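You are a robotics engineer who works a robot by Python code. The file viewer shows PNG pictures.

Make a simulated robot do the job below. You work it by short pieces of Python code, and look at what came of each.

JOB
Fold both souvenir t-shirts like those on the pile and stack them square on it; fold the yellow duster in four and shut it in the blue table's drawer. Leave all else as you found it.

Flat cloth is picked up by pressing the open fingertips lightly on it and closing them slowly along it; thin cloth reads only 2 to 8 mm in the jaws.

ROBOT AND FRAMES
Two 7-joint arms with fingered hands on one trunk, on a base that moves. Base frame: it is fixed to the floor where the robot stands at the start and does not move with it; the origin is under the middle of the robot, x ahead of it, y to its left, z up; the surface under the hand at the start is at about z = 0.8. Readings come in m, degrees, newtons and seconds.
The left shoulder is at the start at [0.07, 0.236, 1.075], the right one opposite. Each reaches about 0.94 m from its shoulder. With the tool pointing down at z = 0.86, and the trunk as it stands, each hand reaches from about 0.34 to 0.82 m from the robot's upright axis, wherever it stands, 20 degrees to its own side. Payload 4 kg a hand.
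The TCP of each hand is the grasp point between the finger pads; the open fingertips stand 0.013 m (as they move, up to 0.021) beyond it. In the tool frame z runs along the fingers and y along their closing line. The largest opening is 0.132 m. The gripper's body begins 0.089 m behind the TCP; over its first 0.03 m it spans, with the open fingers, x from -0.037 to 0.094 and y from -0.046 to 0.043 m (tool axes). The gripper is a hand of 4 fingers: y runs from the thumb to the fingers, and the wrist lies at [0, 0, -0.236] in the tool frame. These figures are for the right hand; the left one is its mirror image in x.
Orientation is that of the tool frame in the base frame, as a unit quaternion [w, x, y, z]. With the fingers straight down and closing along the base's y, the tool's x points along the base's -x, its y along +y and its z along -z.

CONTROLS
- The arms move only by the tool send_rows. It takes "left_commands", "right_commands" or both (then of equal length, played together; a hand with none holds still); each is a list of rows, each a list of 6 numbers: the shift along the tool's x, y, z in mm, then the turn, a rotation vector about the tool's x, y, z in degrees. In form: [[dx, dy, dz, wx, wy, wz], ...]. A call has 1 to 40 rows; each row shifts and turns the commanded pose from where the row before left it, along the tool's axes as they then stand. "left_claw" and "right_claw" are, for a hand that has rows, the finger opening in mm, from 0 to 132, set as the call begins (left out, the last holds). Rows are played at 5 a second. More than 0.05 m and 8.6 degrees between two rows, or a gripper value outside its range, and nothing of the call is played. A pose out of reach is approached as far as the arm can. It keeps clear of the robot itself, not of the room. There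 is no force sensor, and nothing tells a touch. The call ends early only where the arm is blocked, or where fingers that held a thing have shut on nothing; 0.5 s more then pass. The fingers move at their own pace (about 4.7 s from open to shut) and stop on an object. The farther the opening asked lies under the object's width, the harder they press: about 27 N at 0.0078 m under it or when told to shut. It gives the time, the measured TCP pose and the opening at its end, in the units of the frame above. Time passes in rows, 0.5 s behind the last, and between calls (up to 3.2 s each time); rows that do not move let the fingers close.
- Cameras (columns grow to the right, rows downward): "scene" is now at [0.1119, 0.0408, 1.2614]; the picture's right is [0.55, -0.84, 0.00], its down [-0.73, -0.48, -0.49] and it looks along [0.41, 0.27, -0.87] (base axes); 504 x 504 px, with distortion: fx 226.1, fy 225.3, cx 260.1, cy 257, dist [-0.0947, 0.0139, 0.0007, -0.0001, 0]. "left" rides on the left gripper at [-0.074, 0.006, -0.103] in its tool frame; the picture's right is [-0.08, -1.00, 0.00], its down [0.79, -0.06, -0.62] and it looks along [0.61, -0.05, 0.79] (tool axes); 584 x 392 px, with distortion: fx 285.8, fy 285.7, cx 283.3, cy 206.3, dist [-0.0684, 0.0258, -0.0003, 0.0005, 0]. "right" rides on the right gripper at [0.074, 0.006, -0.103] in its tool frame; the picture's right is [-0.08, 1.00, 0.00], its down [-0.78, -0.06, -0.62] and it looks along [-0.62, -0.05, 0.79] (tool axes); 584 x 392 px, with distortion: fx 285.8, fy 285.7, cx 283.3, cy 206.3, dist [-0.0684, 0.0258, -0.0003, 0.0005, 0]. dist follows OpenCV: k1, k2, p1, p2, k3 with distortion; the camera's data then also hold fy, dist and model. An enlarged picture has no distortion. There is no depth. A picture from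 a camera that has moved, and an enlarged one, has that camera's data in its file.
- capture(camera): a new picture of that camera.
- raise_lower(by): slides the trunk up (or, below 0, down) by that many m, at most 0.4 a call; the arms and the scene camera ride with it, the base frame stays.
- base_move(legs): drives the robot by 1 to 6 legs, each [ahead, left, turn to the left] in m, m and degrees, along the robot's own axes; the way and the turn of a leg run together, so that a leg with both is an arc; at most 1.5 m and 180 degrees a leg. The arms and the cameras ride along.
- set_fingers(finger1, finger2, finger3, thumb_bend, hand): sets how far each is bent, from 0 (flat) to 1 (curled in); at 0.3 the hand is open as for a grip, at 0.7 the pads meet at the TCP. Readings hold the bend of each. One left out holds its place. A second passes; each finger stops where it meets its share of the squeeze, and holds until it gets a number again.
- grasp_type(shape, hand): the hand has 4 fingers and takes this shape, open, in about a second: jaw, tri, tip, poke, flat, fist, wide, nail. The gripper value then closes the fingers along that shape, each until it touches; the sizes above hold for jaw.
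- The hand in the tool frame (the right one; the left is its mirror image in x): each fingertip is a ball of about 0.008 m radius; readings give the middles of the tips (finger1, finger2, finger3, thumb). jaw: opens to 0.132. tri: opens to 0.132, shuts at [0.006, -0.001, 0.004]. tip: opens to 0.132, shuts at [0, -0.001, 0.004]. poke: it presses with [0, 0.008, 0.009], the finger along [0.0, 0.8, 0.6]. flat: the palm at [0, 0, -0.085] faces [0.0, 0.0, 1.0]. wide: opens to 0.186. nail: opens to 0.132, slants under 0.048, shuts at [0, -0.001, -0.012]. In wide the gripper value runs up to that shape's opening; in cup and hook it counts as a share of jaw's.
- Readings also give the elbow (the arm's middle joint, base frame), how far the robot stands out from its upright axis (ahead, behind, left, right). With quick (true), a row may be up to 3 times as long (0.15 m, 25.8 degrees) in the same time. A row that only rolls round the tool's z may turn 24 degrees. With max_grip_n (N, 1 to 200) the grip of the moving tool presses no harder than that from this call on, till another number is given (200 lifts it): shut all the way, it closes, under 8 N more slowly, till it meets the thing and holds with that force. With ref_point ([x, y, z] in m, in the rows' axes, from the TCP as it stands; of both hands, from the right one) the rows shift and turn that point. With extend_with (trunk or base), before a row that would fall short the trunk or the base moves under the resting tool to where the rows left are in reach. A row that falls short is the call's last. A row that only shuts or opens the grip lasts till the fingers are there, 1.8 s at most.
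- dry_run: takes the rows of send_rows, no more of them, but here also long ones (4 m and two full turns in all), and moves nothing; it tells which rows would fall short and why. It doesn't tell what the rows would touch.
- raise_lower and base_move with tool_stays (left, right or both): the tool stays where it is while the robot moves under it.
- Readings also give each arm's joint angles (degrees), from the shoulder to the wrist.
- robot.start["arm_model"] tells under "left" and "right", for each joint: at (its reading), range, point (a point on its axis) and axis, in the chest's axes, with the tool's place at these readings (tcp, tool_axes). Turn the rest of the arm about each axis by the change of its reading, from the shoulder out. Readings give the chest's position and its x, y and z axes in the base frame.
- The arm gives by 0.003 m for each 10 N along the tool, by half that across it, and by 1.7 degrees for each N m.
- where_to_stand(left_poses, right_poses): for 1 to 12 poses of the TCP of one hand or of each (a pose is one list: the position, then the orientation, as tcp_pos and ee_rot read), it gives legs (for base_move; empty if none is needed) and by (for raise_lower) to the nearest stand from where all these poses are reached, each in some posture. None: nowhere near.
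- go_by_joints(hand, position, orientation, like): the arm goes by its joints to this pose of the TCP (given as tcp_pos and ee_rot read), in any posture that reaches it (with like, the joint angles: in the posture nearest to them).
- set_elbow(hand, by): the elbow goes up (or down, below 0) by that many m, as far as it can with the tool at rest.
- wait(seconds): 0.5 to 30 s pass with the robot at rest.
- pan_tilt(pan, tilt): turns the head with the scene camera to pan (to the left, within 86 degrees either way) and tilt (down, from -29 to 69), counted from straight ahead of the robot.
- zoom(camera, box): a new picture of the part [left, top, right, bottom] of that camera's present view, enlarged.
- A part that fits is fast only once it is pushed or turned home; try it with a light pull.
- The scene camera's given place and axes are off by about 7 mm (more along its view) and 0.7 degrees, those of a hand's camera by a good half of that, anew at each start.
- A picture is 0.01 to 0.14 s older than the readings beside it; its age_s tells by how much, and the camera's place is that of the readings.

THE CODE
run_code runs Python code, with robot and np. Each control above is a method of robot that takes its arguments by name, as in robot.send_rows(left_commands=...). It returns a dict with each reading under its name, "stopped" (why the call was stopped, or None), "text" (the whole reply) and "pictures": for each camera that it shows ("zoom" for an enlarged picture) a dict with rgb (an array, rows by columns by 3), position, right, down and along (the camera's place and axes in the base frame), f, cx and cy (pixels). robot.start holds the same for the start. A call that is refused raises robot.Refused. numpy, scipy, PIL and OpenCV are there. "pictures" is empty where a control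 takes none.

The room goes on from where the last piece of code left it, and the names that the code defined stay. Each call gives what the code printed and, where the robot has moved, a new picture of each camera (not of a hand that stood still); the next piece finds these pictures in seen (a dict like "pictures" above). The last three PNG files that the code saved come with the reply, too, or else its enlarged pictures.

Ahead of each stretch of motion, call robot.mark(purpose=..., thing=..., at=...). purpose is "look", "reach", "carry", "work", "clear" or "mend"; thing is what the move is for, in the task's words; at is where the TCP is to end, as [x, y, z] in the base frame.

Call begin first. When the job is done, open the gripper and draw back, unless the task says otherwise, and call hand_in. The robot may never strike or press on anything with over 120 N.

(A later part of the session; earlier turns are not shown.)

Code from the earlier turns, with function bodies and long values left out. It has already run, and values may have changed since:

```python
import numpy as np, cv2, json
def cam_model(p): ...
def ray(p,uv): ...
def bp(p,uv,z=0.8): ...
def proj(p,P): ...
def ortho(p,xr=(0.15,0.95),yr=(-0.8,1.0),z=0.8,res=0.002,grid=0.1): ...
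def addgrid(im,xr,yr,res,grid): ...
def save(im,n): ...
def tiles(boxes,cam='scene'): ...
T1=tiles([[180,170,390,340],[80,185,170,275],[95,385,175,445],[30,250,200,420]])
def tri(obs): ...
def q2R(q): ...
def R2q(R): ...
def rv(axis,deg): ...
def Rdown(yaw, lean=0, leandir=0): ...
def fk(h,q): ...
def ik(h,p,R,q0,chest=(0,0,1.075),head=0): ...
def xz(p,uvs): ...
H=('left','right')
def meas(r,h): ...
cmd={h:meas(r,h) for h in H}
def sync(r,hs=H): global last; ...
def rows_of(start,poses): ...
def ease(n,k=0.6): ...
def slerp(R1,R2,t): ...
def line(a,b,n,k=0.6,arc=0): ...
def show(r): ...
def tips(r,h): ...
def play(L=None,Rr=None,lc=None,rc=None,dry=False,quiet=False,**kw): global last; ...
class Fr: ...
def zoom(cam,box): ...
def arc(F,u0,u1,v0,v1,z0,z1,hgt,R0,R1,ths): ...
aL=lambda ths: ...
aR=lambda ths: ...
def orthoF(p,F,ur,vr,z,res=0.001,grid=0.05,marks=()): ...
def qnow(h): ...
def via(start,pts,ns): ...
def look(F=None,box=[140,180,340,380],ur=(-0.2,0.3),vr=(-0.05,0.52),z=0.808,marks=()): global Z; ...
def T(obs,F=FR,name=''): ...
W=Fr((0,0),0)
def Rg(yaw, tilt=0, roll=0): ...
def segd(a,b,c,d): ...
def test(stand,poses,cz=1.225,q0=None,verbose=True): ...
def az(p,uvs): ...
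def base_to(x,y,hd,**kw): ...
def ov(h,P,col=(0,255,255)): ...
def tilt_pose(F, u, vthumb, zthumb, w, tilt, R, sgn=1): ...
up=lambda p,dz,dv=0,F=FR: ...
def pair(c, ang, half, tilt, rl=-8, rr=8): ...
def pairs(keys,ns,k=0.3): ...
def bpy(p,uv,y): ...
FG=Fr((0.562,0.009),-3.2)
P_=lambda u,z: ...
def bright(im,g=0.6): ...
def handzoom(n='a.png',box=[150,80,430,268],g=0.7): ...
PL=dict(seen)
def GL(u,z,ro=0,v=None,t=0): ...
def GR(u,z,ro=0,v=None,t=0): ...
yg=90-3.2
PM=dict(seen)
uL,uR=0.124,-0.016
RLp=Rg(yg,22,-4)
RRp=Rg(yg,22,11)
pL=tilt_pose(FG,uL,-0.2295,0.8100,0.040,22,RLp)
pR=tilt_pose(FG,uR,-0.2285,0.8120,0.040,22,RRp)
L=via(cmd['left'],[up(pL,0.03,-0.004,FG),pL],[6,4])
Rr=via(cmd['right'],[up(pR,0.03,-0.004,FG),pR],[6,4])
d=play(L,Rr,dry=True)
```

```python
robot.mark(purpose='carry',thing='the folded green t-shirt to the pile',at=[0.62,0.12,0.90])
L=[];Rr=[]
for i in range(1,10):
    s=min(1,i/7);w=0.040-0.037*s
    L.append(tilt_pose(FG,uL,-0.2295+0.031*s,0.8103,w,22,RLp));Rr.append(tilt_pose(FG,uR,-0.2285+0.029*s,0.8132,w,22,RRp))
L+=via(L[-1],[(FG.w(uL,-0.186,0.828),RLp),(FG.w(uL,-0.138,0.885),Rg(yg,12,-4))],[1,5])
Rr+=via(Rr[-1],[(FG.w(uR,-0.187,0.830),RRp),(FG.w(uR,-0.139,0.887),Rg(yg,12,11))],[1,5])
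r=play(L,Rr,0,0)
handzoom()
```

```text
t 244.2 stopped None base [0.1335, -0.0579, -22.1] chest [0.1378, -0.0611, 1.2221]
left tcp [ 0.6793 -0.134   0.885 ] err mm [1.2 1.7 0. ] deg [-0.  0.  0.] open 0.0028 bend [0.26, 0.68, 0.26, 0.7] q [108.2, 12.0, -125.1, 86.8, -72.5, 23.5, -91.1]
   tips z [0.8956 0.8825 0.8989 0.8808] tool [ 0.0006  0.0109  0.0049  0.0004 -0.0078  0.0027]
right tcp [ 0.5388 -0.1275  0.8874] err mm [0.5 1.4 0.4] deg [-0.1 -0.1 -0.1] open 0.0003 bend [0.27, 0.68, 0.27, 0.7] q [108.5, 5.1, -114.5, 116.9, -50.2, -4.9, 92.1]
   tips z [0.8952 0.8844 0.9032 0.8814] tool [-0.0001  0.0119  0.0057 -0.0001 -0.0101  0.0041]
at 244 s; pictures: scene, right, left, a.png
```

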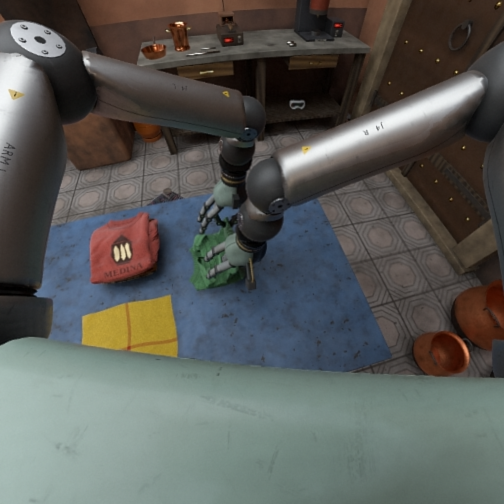

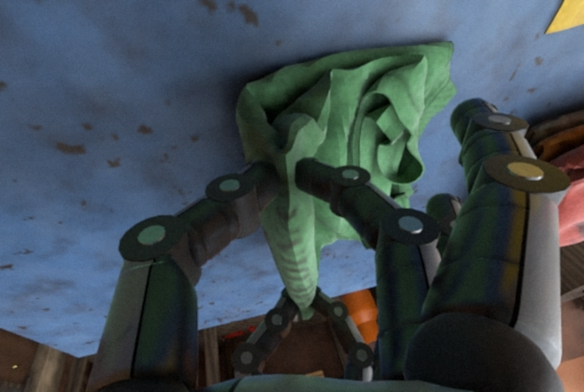

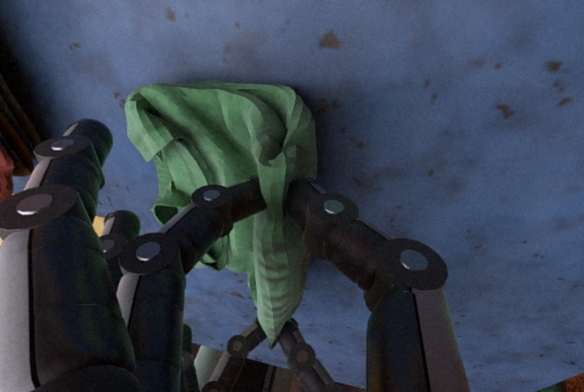

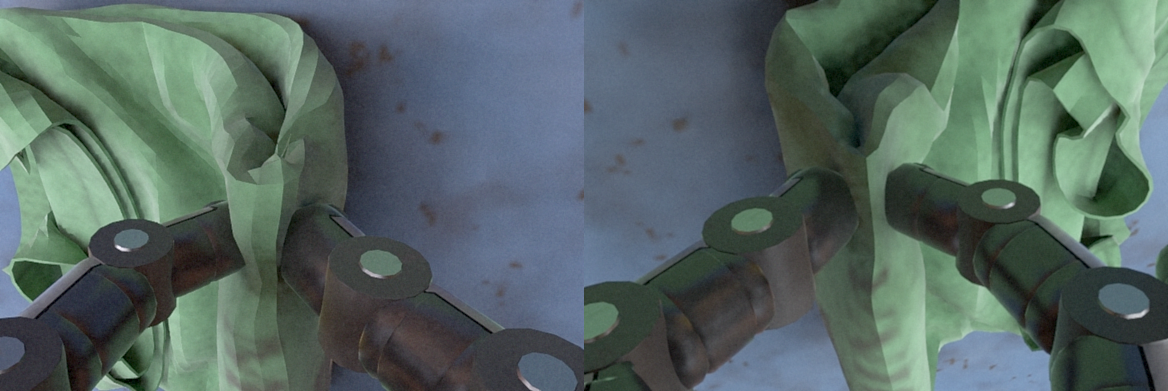

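```python
hf=0.070
c0=(cmd['left'][0]+cmd['right'][0])/2
k0=[*c0,-93.2,hf,12,-4,11]
k1=[*FG.w(0.054,-0.05,1.00),-93.2,hf,3,-4,11]
k2=[*FG.w(0.054,-0.07,1.085),-86,hf,0,-5,10]
k3=[0.605,-0.248,1.15,-22,hf,-5,-8,8]
L,Rr=pairs([k0,k1,k2,k3],[7,5,15],0.2)
d=play(L,Rr,dry=True)
if 'every row is in reach' in d['text']:
    r=play(L,Rr,quiet=True)
    if not r['stopped']:
        r=base_to(0.12,0.19,0);show(r)
        Z=zoom('scene',[170,90,400,320]);save(bright(Z['rgb'],0.8),'b.png')
```

```text
every row is in reach
left fingertips at the last pose, as now bent (base frame): [[0.569, -0.132, 1.136], [0.622, -0.179, 1.144], [0.552, -0.175, 1.143], [0.639, -0.185, 1.148]]
right fingertips at the last pose, as now bent (base frame): [[0.499, -0.304, 1.137], [0.57, -0.308, 1.144], [0.516, -0.262, 1.143], [0.589, -0.316, 1.148]]
base [0.1177, 0.1862, -0.1] None
t 256.4 stopped None base [0.1177, 0.1862, -0.1] chest [0.1237, 0.1901, 1.2232]
left tcp [0.6279 0.265  1.1502] err mm [0. 0. 0.] deg [0. 0. 0.] open 0.0025 bend [0.26, 0.69, 0.27, 0.7] q [136.8, 25.2, -111.3, 103.2, -70.0, 37.6, -10.4]
   tips z [1.1363 1.1445 1.144  1.1483] tool [ 0.0006  0.0109  0.0049  0.0004 -0.0078  0.0027]
right tcp [0.6271 0.124  1.1509] err mm [0. 0. 0.] deg [0. 0. 0.] open 0.0006 bend [0.27, 0.68, 0.27, 0.7] q [141.2, 23.2, -117.0, 104.3, -63.1, 39.8, -6.7]
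   tips z [1.1366 1.1442 1.1421 1.1473] tool [-0.0001  0.0119  0.0057 -0.0003 -0.0091  0.0045]
at 257 s; pictures: scene, right, left, b.png
```

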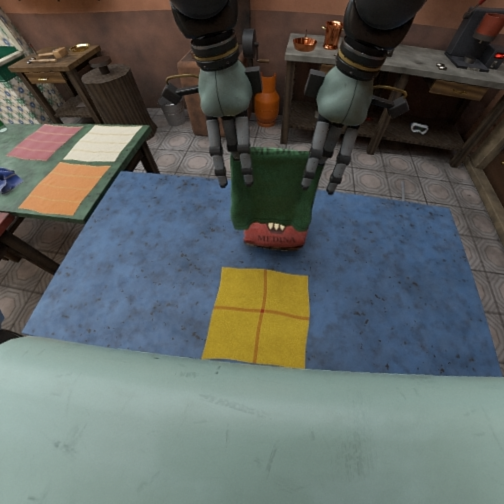

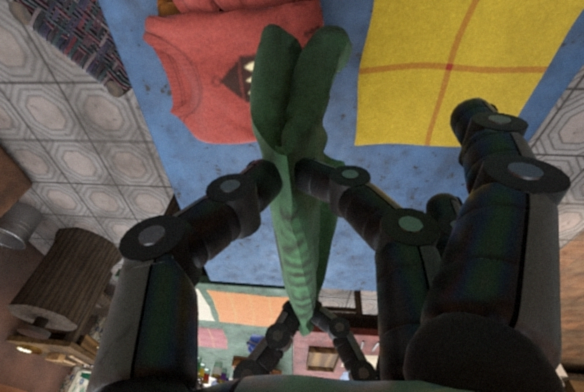

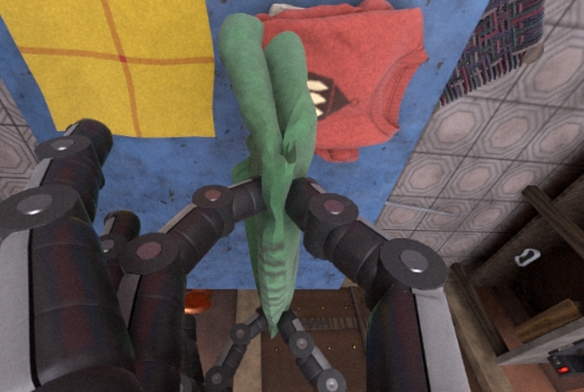

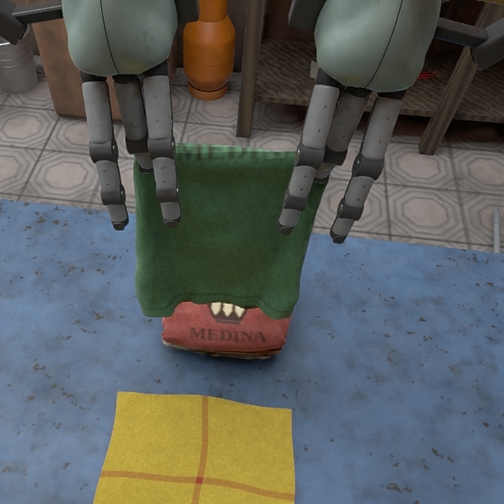

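```python
PN=dict(seen)
T([(PN['left'],(428,57)),(PN['right'],(171,113))],W,'red left collar')
T([(PN['left'],(399,128)),(PN['right'],(144,39))],W,'red right collar')
T([(PN['left'],(369,95)),(PN['right'],(198,72))],W,'red neckline')
T([(PN['left'],(334,86)),(PN['right'],(238,76))],W,'lantern top')
T([(PN['left'],(225,20)),(Z,(146,314))],W,'hem left')
T([(PN['right'],(346,32)),(Z,(294,316))],W,'hem right')
save(bright(np.hstack([zoom('left',[190,0,450,175])['rgb'],zoom('right',[130,0,390,175])['rgb']]),0.7),'a.png')
```

```text
red left collar uv [0.844  0.2379] z 0.8496 res [0.0055 0.0055]
red right collar uv [0.8415 0.13  ] z 0.8519 res [0.0054 0.0054]
red neckline uv [0.7807 0.1785] z 0.8462 res [0.0034 0.0034]
lantern top uv [0.7256 0.1881] z 0.844 res [0.004 0.004]
hem left uv [0.5884 0.2874] z 0.9439 res [0.0018 0.0018]
hem right uv [0.5865 0.1067] z 0.964 res [0.0013 0.0013]
at 258 s; pictures: a.png
```

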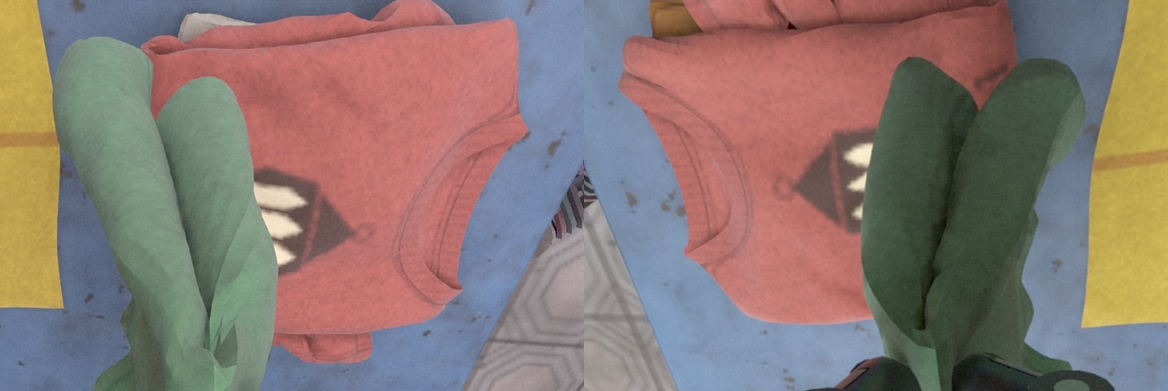

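```python
za=zoom('left',[190,0,450,175]);zb=zoom('right',[130,0,390,175])
T([(za,(365,232)),(zb,(199,187))],W,'ring');T([(za,(319,183)),(zb,(250,236))],W,'lantern corner left')
T([(za,(527,131)),(zb,(102,251))],W,'left collar');T([(za,(462,289)),(zb,(36,86))],W,'right collar')
T([(za,(298,225)),(zb,(258,183))],W,'mid pane top');
```

```text
ring uv [0.7491 0.1812] z 0.8756 res [0.0051 0.0051]
lantern corner left uv [0.7173 0.2111] z 0.8789 res [0.0002 0.0002]
left collar uv [0.845  0.2363] z 0.8458 res [0.0064 0.0064]
right collar uv [0.8434 0.1286] z 0.8499 res [0.006 0.006]
mid pane top uv [0.7097 0.1816] z 0.8711 res [0.0017 0.0017]
at 258 s; pictures: 308_zoom.png, 309_zoom.png
```

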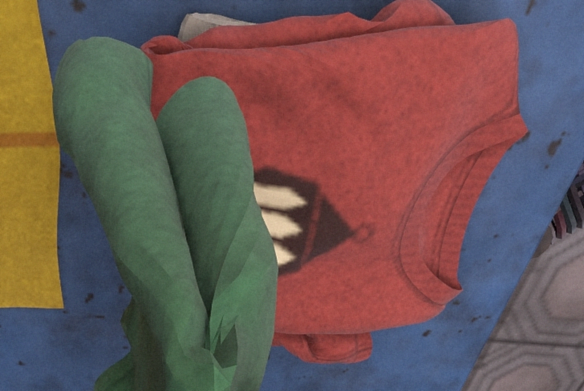

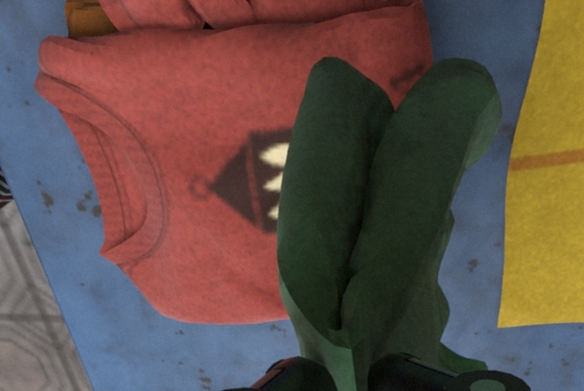

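```python
yc=0.187
c0=(cmd['left'][0]+cmd['right'][0])/2
k0=[*c0,-0.3,hf,-5,-8,8]
k1=[0.81,yc,1.14,0,hf,-16,-8,8]
k2=[0.880,yc,1.105,0,hf,-22,-8,8]
k3=[0.878,yc,1.074,0,hf,-22,-8,8]
k4=[0.825,yc,1.060,0,hf,-22,-8,8]
k45=[0.790,yc,1.045,0,hf,-22,-8,8]
k5=[0.668,yc,0.930,0,hf,-27,-8,8]
L,Rr=pairs([k0,k1,k2,k3,k4,k45,k5],[8,4,3,5,3,11],0.15)
d=play(L,Rr,dry=True)
if 'every row is in reach' in d['text']:
    r=play(L,Rr)
    Z=zoom('scene',[225,150,335,260]);save(bright(Z['rgb'],0.8),'b.png')
```

```text
every row is in reach
left fingertips at the last pose, as now bent (base frame): [[0.602, 0.278, 0.888], [0.66, 0.255, 0.921], [0.6, 0.233, 0.894], [0.676, 0.256, 0.931]]
right fingertips at the last pose, as now bent (base frame): [[0.602, 0.095, 0.888], [0.661, 0.118, 0.92], [0.599, 0.14, 0.894], [0.678, 0.118, 0.931]]
t 264.8 stopped None base [0.1177, 0.186, -0.1] chest [0.1241, 0.1891, 1.2234]
left tcp [0.6677 0.2558 0.9294] err mm [-0.3 -1.2 -0.6] deg [ 0.1  0.  -0.1] open 0.0028 bend [0.26, 0.69, 0.27, 0.7] q [116.5, 23.4, -124.4, 119.2, -50.7, -16.6, -1.3]
   tips z [0.8877 0.9202 0.8951 0.9312] tool [ 0.0006  0.0109  0.0049  0.     -0.0088  0.0025]
right tcp [0.6678 0.1165 0.9301] err mm [-0.2 -0.5  0.1] deg [0.4 0.2 0.2] open 0.0003 bend [0.27, 0.68, 0.27, 0.7] q [116.2, 25.6, -124.1, 119.9, -50.9, -16.8, -2.6]
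   tips z [0.8883 0.9197 0.8936 0.9303] tool [-0.0001  0.0119  0.0057 -0.0003 -0.0091  0.0045]
at 265 s; pictures: scene, right, left, b.png
```

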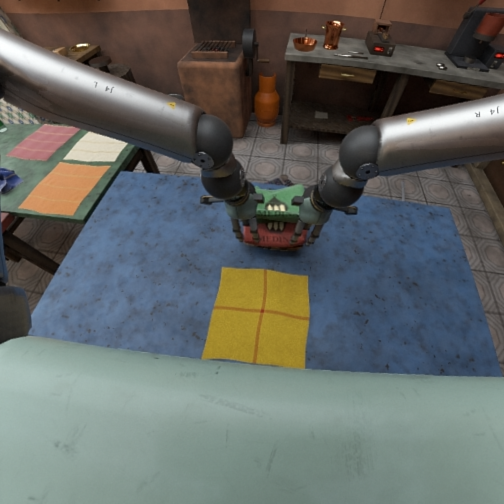

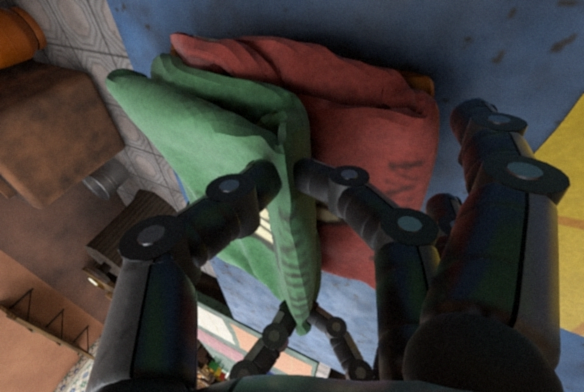

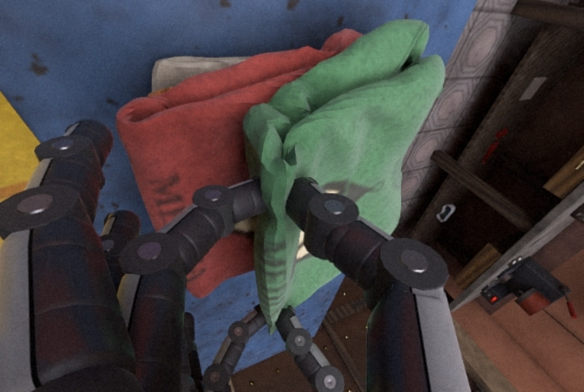

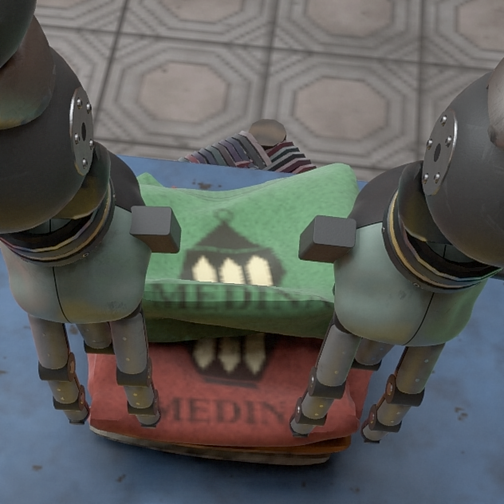

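```python
k6=[0.624,yc,0.899,0,hf,-28,-8,8]
L,Rr=pairs([k5,k6],[6],0.6)
r=play(L,Rr)
Z=zoom('scene',[225,160,325,260]);save(bright(Z['rgb'],0.8),'b.png')
save(bright(np.hstack([ortho(Z,(0.55,0.9),(0.03,0.35),z=z,res=0.0007,grid=0.05) for z in (0.875,0.895)]),0.8),'a.png')
```

```text
t 266.9 stopped None base [0.1177, 0.186, -0.1] chest [0.1239, 0.1892, 1.2234]
left tcp [0.6237 0.2564 0.8991] err mm [-0.3 -0.6  0.1] deg [ 0.1  0.3 -0.3] open 0.0028 bend [0.26, 0.69, 0.27, 0.7] q [113.4, 22.1, -125.5, 126.1, -51.9, -25.4, 4.6]
   tips z [0.8566 0.8898 0.864  0.901 ] tool [ 0.0006  0.0109  0.0049  0.     -0.0088  0.0025]
right tcp [0.6237 0.1168 0.8991] err mm [-0.3 -0.2  0.1] deg [-0.  -0.1  0.1] open 0.0003 bend [0.27, 0.68, 0.27, 0.7] q [112.9, 24.0, -125.4, 126.9, -52.4, -26.5, 3.9]
   tips z [0.856  0.8885 0.8609 0.8995] tool [-0.0001  0.0119  0.0057 -0.0003 -0.0091  0.0045]
at 267 s; pictures: scene, right, left, b.png, a.png
```

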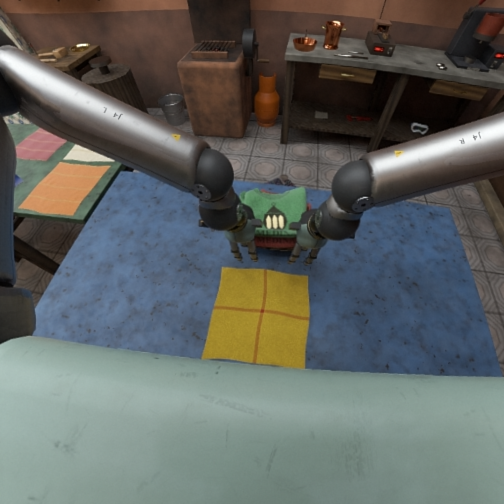

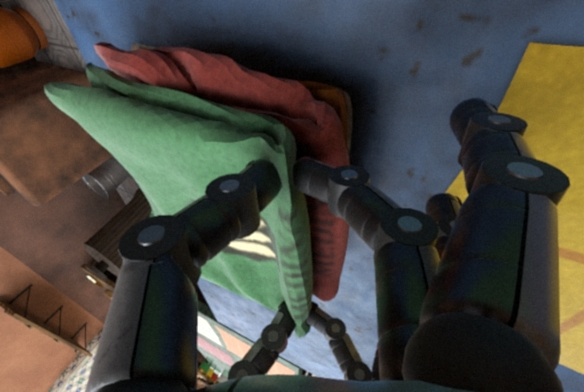

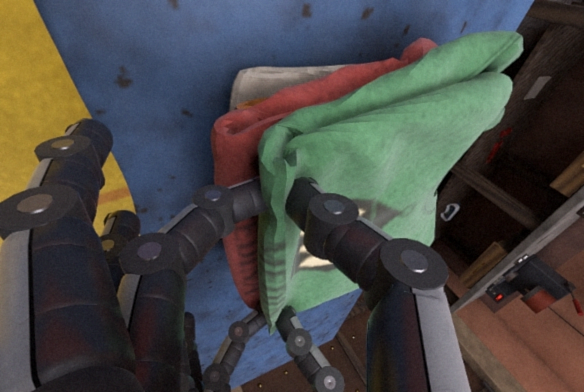

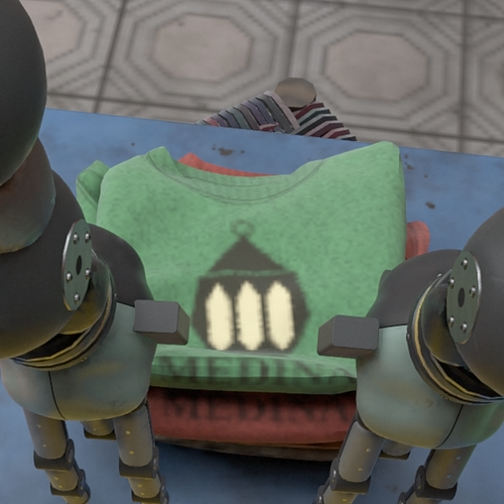

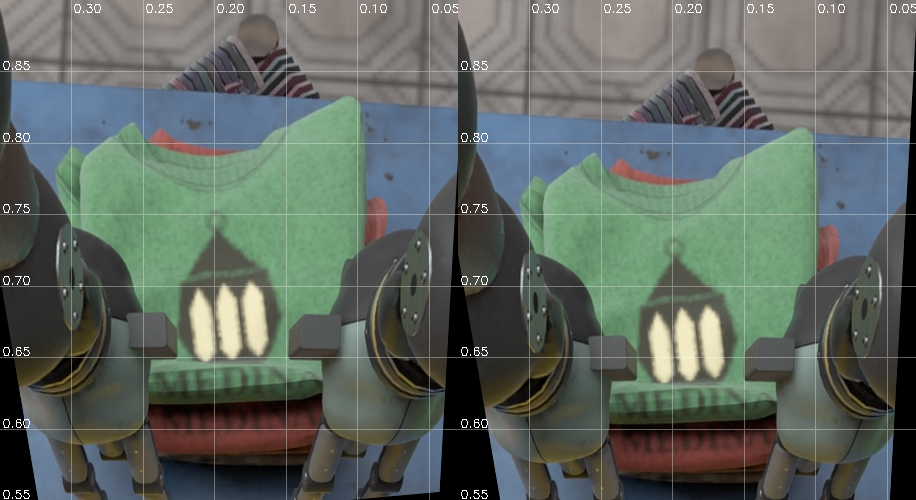

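```python
PO=dict(seen)
T([(PO['right'],(44,88)),(Z,(394,143))],W,'right shoulder')
T([(PO['left'],(512,80)),(Z,(105,172))],W,'left shoulder')
T([(PO['left'],(504,110)),(Z,(162,147))],W,'left collar pt')
T([(PO['left'],(522,38)),(Z,(97,161))],W,'left hem')
T([(PO['right'],(94,46)),(Z,(427,226))],W,'red hem')
T([(PO['left'],(222,114)),(PO['right'],(327,300))],W,'red fold left')
save(bright(np.hstack([zoom('left',[340,20,584,250])['rgb'],zoom('right',[20,20,264,250])['rgb']]),0.7),'a.png')
save(bright(zoom('scene',[238,175,312,249])['rgb'],0.9),'b.png')
```

```text
right shoulder uv [0.8253 0.1003] z 0.8831 res [0.0027 0.0027]
left shoulder uv [0.7679 0.2906] z 0.8953 res [0.0017 0.0017]
left collar pt uv [0.8083 0.2591] z 0.8834 res [0.0035 0.0035]
left hem uv [0.8036 0.3028] z 0.8705 res [0.0028 0.0028]
red hem uv [0.7728 0.0756] z 0.8626 res [0.0028 0.0028]
red fold left uv [0.6107 0.2804] z 0.8624 res [0.0011 0.0011]
at 267 s; pictures: a.png, b.png
```

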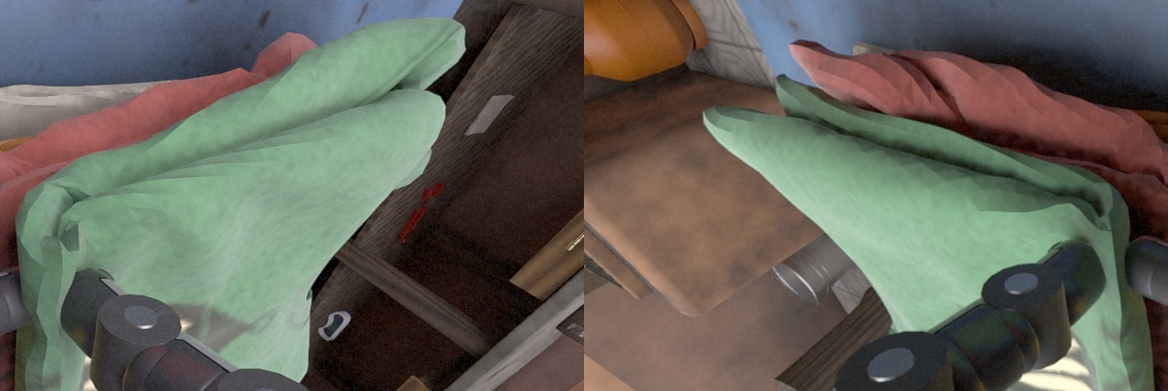

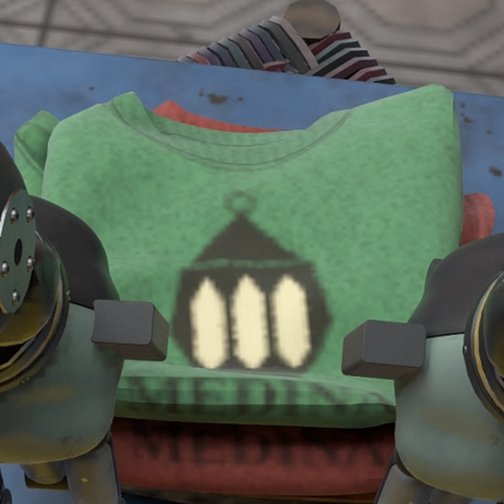

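```python
k65=[0.622,yc-0.002,0.897,-2.0,hf,-28,-8,8]
L,Rr=pairs([k6,k65],[2],0.2);r=play(L,Rr,quiet=True)
robot.mark(purpose='clear',thing='let go of the folded green t-shirt',at=[0.60,0.03,0.96])
k7=[0.619,yc-0.002,0.898,-2.0,hf,-28,-8,8]
k8=[0.602,yc,0.936,-1,hf,-20,-8,8]
k9=[0.62,yc,0.975,0,0.15,-6,-2,2]
L,Rr=pairs([k65,k7,k8,k9],[6,3,5],0.2)
r=play(L,Rr,34,34)
Z=zoom('scene',[225,165,325,265]);save(bright(Z['rgb'],0.9),'b.png')
save(np.hstack([ortho(Z,(0.55,0.9),(0.03,0.35),z=z,res=0.0007,grid=0.05) for z in (0.865,0.89)]),'a.png')
```

```text
t 272.2 stopped None base [0.1177, 0.186, -0.1] chest [0.1239, 0.1892, 1.2235]
left tcp [0.6188 0.3357 0.9754] err mm [-1.2 -1.3  0.4] deg [-0.3  0.2 -0.1] open 0.0353 bend [0.01, 0.6, 0.01, 0.59] q [125.0, 31.3, -123.6, 116.5, -61.3, 14.7, -8.3]
   tips z [0.9767 0.968  0.9772 0.975 ] tool [ 0.0002  0.0257  0.0048 -0.0001 -0.0268  0.0031]
right tcp [0.6197 0.0359 0.9747] err mm [-0.3 -1.1 -0.3] deg [ 0.2 -0.1  0.2] open 0.0353 bend [0.01, 0.59, 0.0, 0.6] q [125.3, 32.8, -124.2, 117.2, -61.4, 14.1, -9.2]
   tips z [0.975  0.9675 0.9768 0.9737] tool [ 0.0003  0.0264  0.0044  0.0001 -0.0262  0.0038]
at 272 s; pictures: scene, right, left, b.png, a.png
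```

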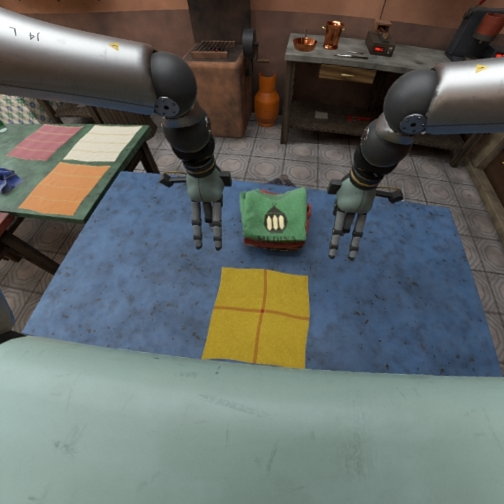

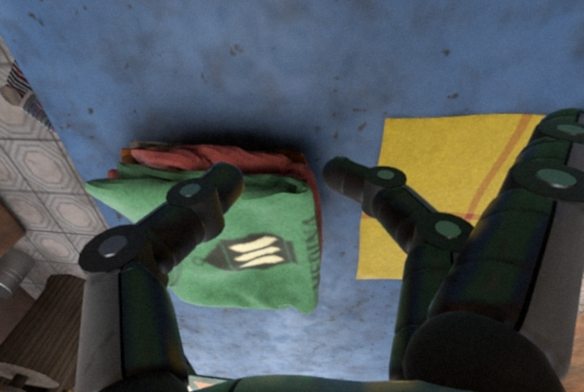

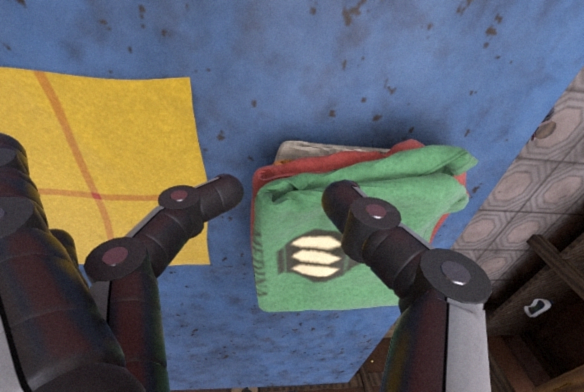

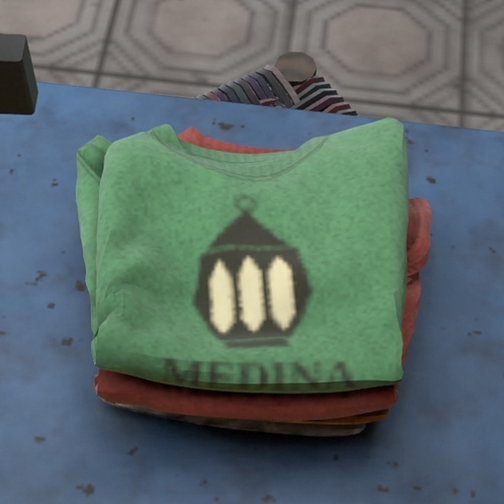

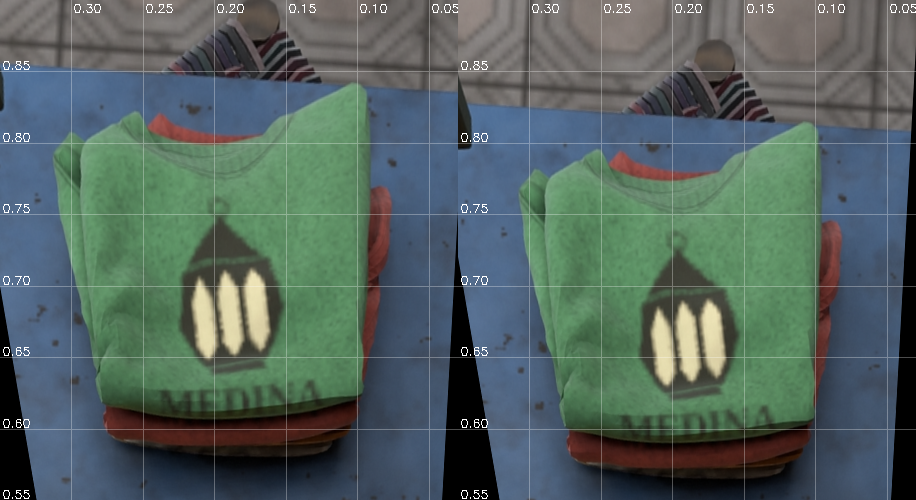

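```python
robot.mark(purpose='work',thing='square the stack of t-shirts',at=[0.772,0.35,0.86])
r=robot.grasp_type(shape='jaw',hand='left');r=robot.grasp_type(shape='jaw',hand='right');last=r
def back(x,y,z,yaw):
    R=Rg(yaw,-6,0);sg=-1 if yaw==270 else 1
    return (np.array([x,y-sg*0.008,z])-R@np.array([0,0.074,0.005]),R)
bl=lambda y,z=0.8505:back(0.772,y,z,270);br=lambda y,z=0.8525:back(0.755,y,z,90)
L=via(cmd['left'],[bl(0.335,0.90),bl(0.325)],[13,4]);Rr=via(cmd['right'],[br(0.045,0.90),br(0.056)],[13,4])
d=play(L,Rr,dry=True)
if 'every row is in reach' in d['text']:
    r=play(L,Rr);Z=zoom('scene',[215,160,335,280]);save(bright(Z['rgb'],0.9),'b.png')
```

```text
every row is in reach
left fingertips at the last pose, as now bent (base frame): [[0.748, 0.332, 0.851], [0.771, 0.332, 0.851], [0.794, 0.332, 0.851], [0.771, 0.481, 0.868]]
right fingertips at the last pose, as now bent (base frame): [[0.732, 0.048, 0.852], [0.755, 0.047, 0.852], [0.778, 0.049, 0.852], [0.756, -0.097, 0.866]]
t 277.9 stopped None base [0.1177, 0.186, -0.1] chest [0.1253, 0.1893, 1.2232]
left tcp [0.7717 0.4051 0.8633] err mm [-0.3 -1.   0.1] deg [-0.2 -0.1 -0. ] open 0.1319 bend [0.3, 0.3, 0.3, 0.28] q [101.2, 16.7, -125.4, 64.9, -69.1, 18.9, 48.3]
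   tips z [0.851  0.8503 0.8501 0.8662] tool [ 0.0001  0.0744  0.0055  0.0008 -0.0759  0.0049]
right tcp [ 0.7555 -0.0254  0.8647] err mm [ 0.5 -0.3 -0.5] deg [ 0.2 -0.   0. ] open 0.1319 bend [0.3, 0.3, 0.3, 0.29] q [102.4, 19.7, -124.4, 71.2, -69.4, 16.6, 51.3]
   tips z [0.853  0.8516 0.8521 0.8688] tool [ 0.      0.0731  0.0057 -0.0009 -0.0766  0.0037]
at 278 s; pictures: scene, right, left, b.png
```

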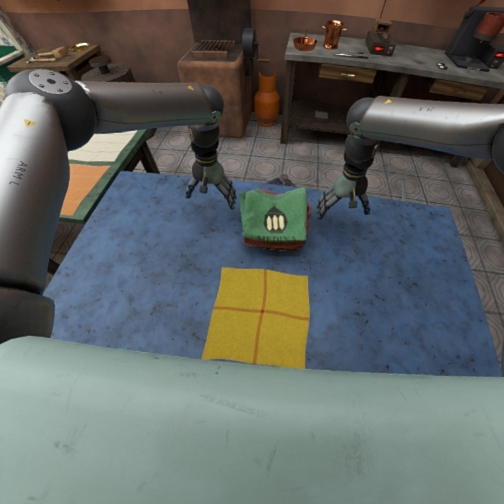

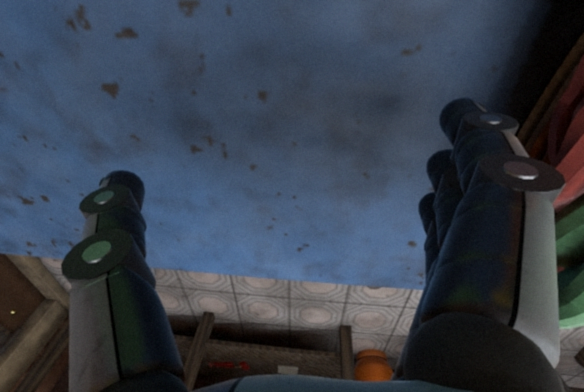

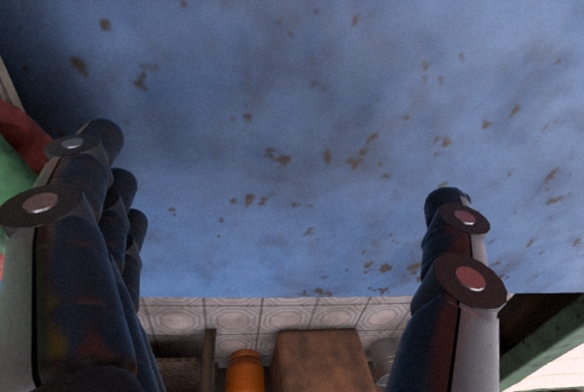

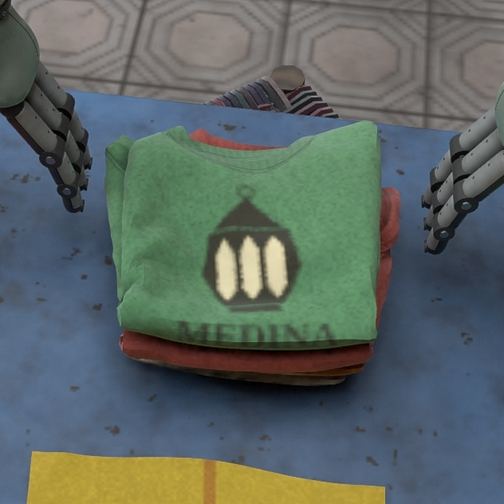

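```python
r=play(line(cmd['left'],bl(0.272),8,k=0.5),line(cmd['right'],br(0.102),8,k=0.5))
Z=zoom('scene',[215,160,335,280]);save(bright(Z['rgb'],0.9),'b.png')
```

```text
t 280.0 stopped None base [0.1177, 0.186, -0.1] chest [0.1249, 0.1889, 1.2234]
left tcp [0.7713 0.353  0.8639] err mm [-0.7 -0.1  0.7] deg [-0.2 -0.1  0.1] open 0.1319 bend [0.31, 0.3, 0.31, 0.28] q [100.6, 10.5, -124.8, 62.3, -69.6, 20.3, 52.2]
   tips z [0.8503 0.8502 0.8503 0.8668] tool [-0.0004  0.0742  0.0062  0.0008 -0.0759  0.0049]
right tcp [0.7554 0.0193 0.8655] err mm [ 0.4 -1.6  0.3] deg [ 0.2 -0.  -0.1] open 0.1316 bend [0.31, 0.31, 0.31, 0.29] q [101.1, 14.6, -122.4, 68.6, -70.8, 17.0, 54.1]
   tips z [0.8519 0.8513 0.8523 0.8696] tool [ 0.0005  0.0726  0.0068 -0.0009 -0.0766  0.0037]
at 280 s; pictures: scene, right, left, b.png
```

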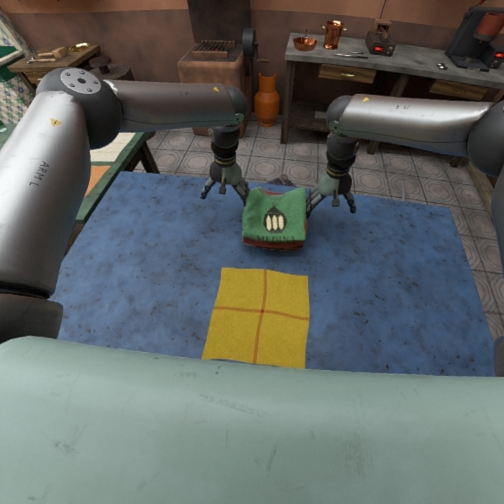

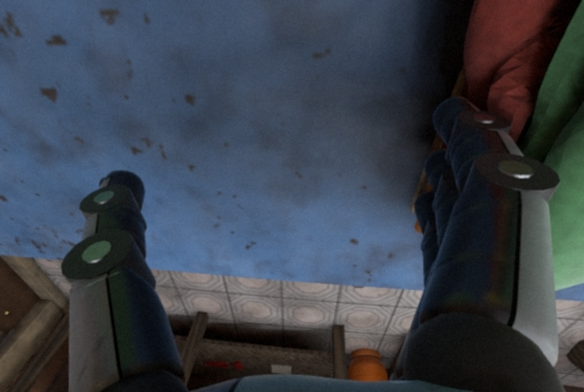

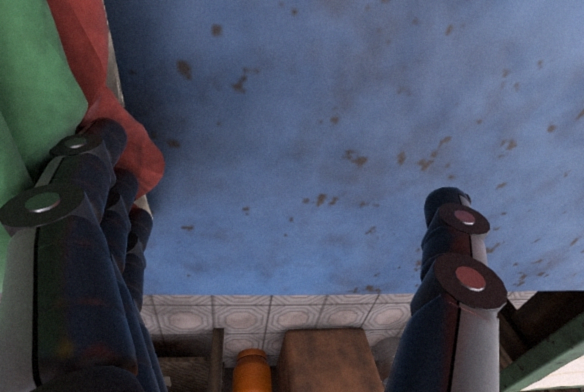

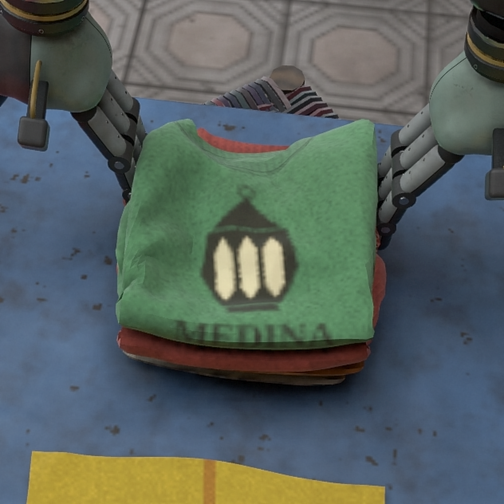

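```python
r=play(line(cmd['left'],bl(0.330,0.854),6,k=0.5),line(cmd['right'],br(0.050,0.856),6,k=0.5))
Z=zoom('scene',[215,160,335,280]);save(bright(Z['rgb'],0.9),'b.png')
save(np.hstack([ortho(Z,(0.55,0.9),(0.03,0.35),z=z,res=0.0007,grid=0.05) for z in (0.85,0.885)]),'a.png')
```

```text
t 285.3 stopped None base [0.1177, 0.186, -0.1] chest [0.1251, 0.1891, 1.2228]
left tcp [0.772  0.4098 0.8671] err mm [ 0.  -1.3  0.4] deg [ 0.1 -0.   0. ] open 0.1316 bend [0.3, 0.3, 0.3, 0.27] q [101.9, 16.9, -125.9, 65.0, -69.3, 19.4, 47.9]
   tips z [0.8545 0.8549 0.8548 0.8703] tool [ 0.0004  0.0746  0.0043  0.0008 -0.0759  0.0049]
right tcp [ 0.7553 -0.0321  0.8687] err mm [ 0.3 -1.  -0. ] deg [ 0.2 -0.   0. ] open 0.1316 bend [0.3, 0.3, 0.3, 0.27] q [103.2, 20.4, -125.2, 71.7, -69.1, 17.2, 50.9]
   tips z [0.8556 0.8558 0.8559 0.8728] tool [ 0.0001  0.0741  0.0054 -0.0009 -0.0766  0.0037]
at 285 s; pictures: scene, right, left, b.png, a.png
```

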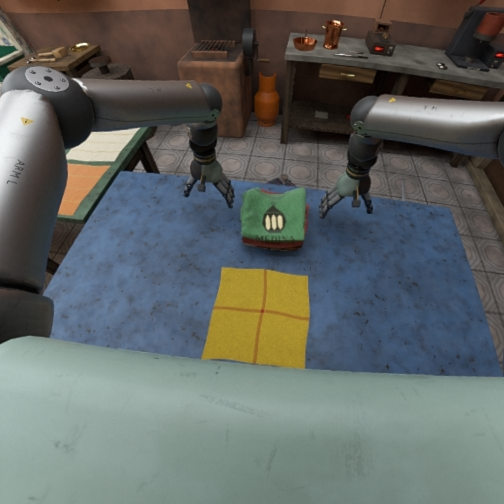

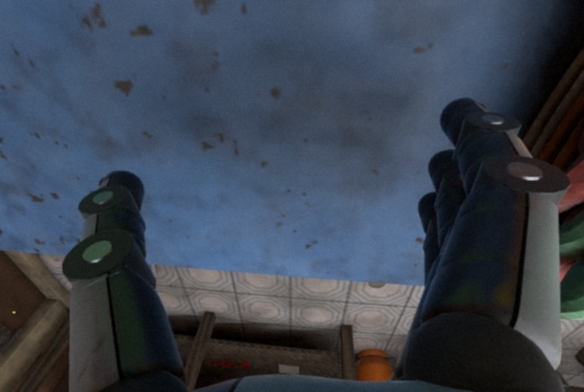

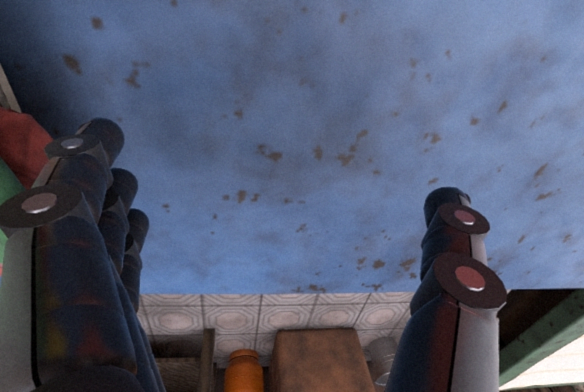

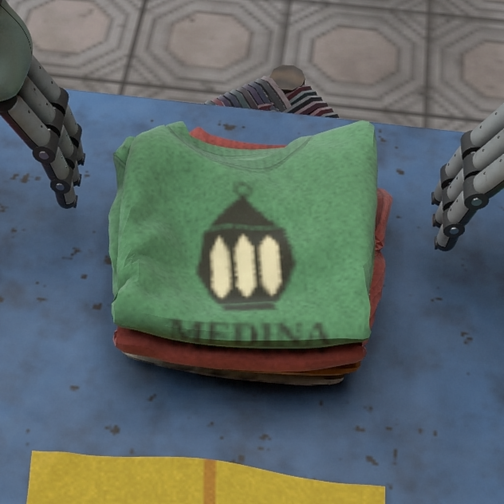

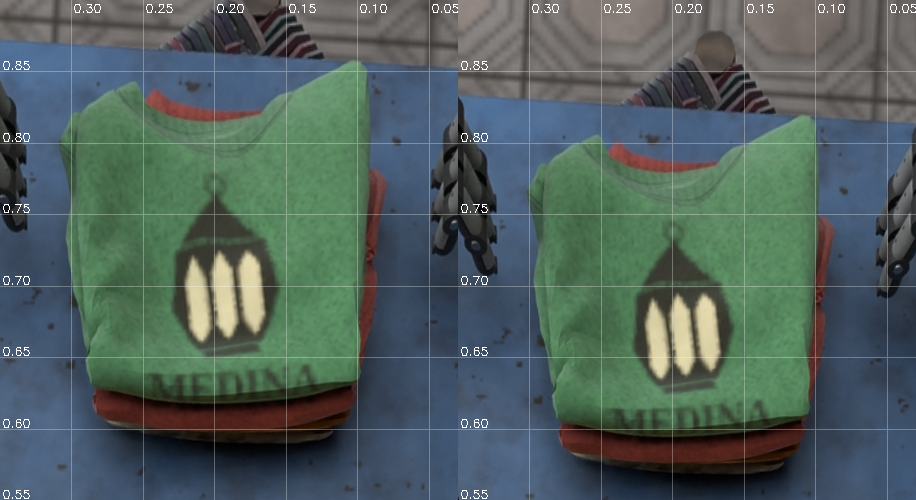

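```python
def back2(x,y,z,t=-22):
    R=Rg(270,t,0);return (np.array([x,y+0.008,z])-R@np.array([0,0.074,0.005]),R)
L=via(cmd['left'],[back2(0.758,0.312,0.849),back2(0.758,0.266,0.849)],[4,8])
Rr=line(cmd['right'],((0.66,-0.06,0.93),Rg(120,0,0)),12)
d=play(L,Rr,dry=True)
if 'every row is in reach' in d['text']:
    r=play(L,Rr);Z=zoom('scene',[215,160,335,280]);save(bright(Z['rgb'],0.9),'b.png')
    save(np.hstack([ortho(Z,(0.55,0.9),(0.03,0.35),z=z,res=0.0007,grid=0.05) for z in (0.85,0.885)]),'a.png')
```

```text
every row is in reach
left fingertips at the last pose, as now bent (base frame): [[0.734, 0.273, 0.849], [0.757, 0.273, 0.849], [0.78, 0.274, 0.85], [0.757, 0.412, 0.907]]
right fingertips at the last pose, as now bent (base frame): [[0.603, -0.008, 0.925], [0.623, 0.003, 0.925], [0.643, 0.015, 0.925], [0.699, -0.126, 0.926]]
t 288.9 stopped None base [0.1177, 0.186, -0.1] chest [0.1248, 0.1883, 1.2235]
left tcp [0.7574 0.3386 0.8818] err mm [-0.6 -2.1  0.4] deg [ 0.3 -0.1 -0. ] open 0.1316 bend [0.3, 0.3, 0.3, 0.28] q [100.3, -3.5, -129.5, 54.5, -81.8, 18.7, 53.5]
   tips z [0.8489 0.8496 0.8486 0.906 ] tool [ 0.0004  0.0746  0.0043  0.0008 -0.0759  0.0049]
right tcp [ 0.6609 -0.0602  0.9299] err mm [ 0.9 -0.2 -0.1] deg [0.2 0.1 0.1] open 0.1316 bend [0.3, 0.3, 0.3, 0.27] q [116.3, 39.1, -125.2, 101.8, -68.3, 16.0, 29.7]
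   tips z [0.9245 0.9248 0.9249 0.9259] tool [ 0.0001  0.0741  0.0054 -0.0009 -0.0766  0.0037]
at 289 s; pictures: scene, right, left, b.png, a.png
```

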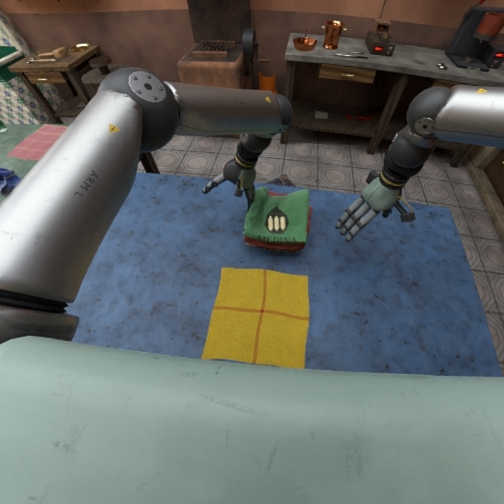

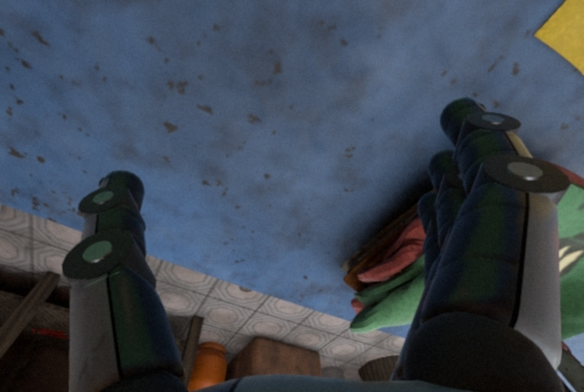

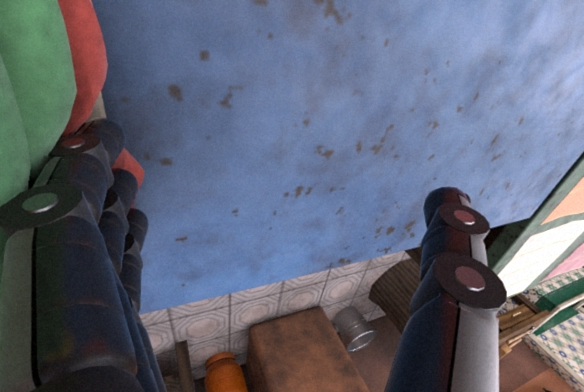

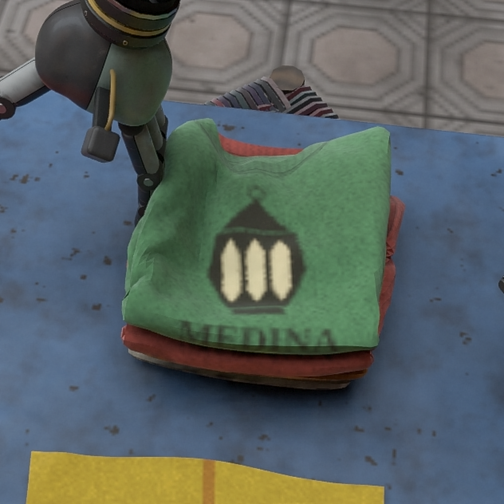

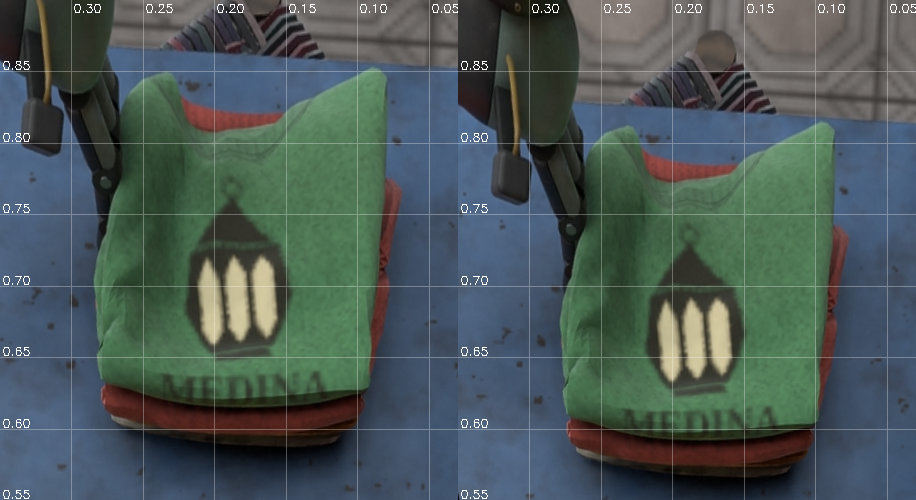

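```python
robot.mark(purpose='clear',thing='the stack of t-shirts',at=[0.60,0.42,0.94])
L=via(cmd['left'],[back2(0.755,0.318,0.853,-18),((0.60,0.43,0.94),Rg(262,0,0))],[5,8])
r=play(L,None)
Z=zoom('scene',[215,160,335,280]);ZS=Z
ZD=zoom('scene',[190,250,325,385])
save(np.hstack([ortho(Z,(0.55,0.9),(0.03,0.35),z=0.885,res=0.0007,grid=0.05),Z['rgb'][:500]]),'a.png')
save(ortho(ZD,(0.24,0.60),(0.04,0.40),z=0.801,res=0.0005,grid=0.02),'b.png')
print('handle',tri([(T1[2],(108,328)),(PL['scene'],(123,331))]),tri([(T1[2],(393,232)),(PL['scene'],(154,336))]))
```

```text
t 292.1 stopped None base [0.1177, 0.186, -0.1] chest [0.124, 0.1891, 1.2223]
left tcp [0.5995 0.4287 0.9401] err mm [-0.5 -1.3  0.1] deg [ 0.2 -0.1 -0.1] open 0.1319 bend [0.3, 0.3, 0.3, 0.27] q [116.8, 44.7, -119.6, 115.6, -73.0, 12.2, 59.6]
   tips z [0.935  0.9355 0.9342 0.9355] tool [ 0.0004  0.0746  0.0043  0.0008 -0.0759  0.0049]
right tcp [ 0.6608 -0.06    0.93  ] err mm [0.8 0.  0. ] deg [0.1 0.  0. ] open 0.1316 bend [0.3, 0.3, 0.3, 0.27] q [116.4, 39.1, -125.2, 101.7, -68.4, 16.2, 29.5]
   tips z [0.9244 0.9247 0.9249 0.9262] tool [ 0.0001  0.0741  0.0054 -0.0009 -0.0766  0.0037]
handle (array([0.2175, 0.2685, 0.7266]), [0.0016308690925176514, 0.0016308690925176206]) (array([0.2194, 0.1872, 0.6823]), [0.0031894564365535344, 0.003189456436553554])
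at 292 s; pictures: scene, left, a.png, b.png
```

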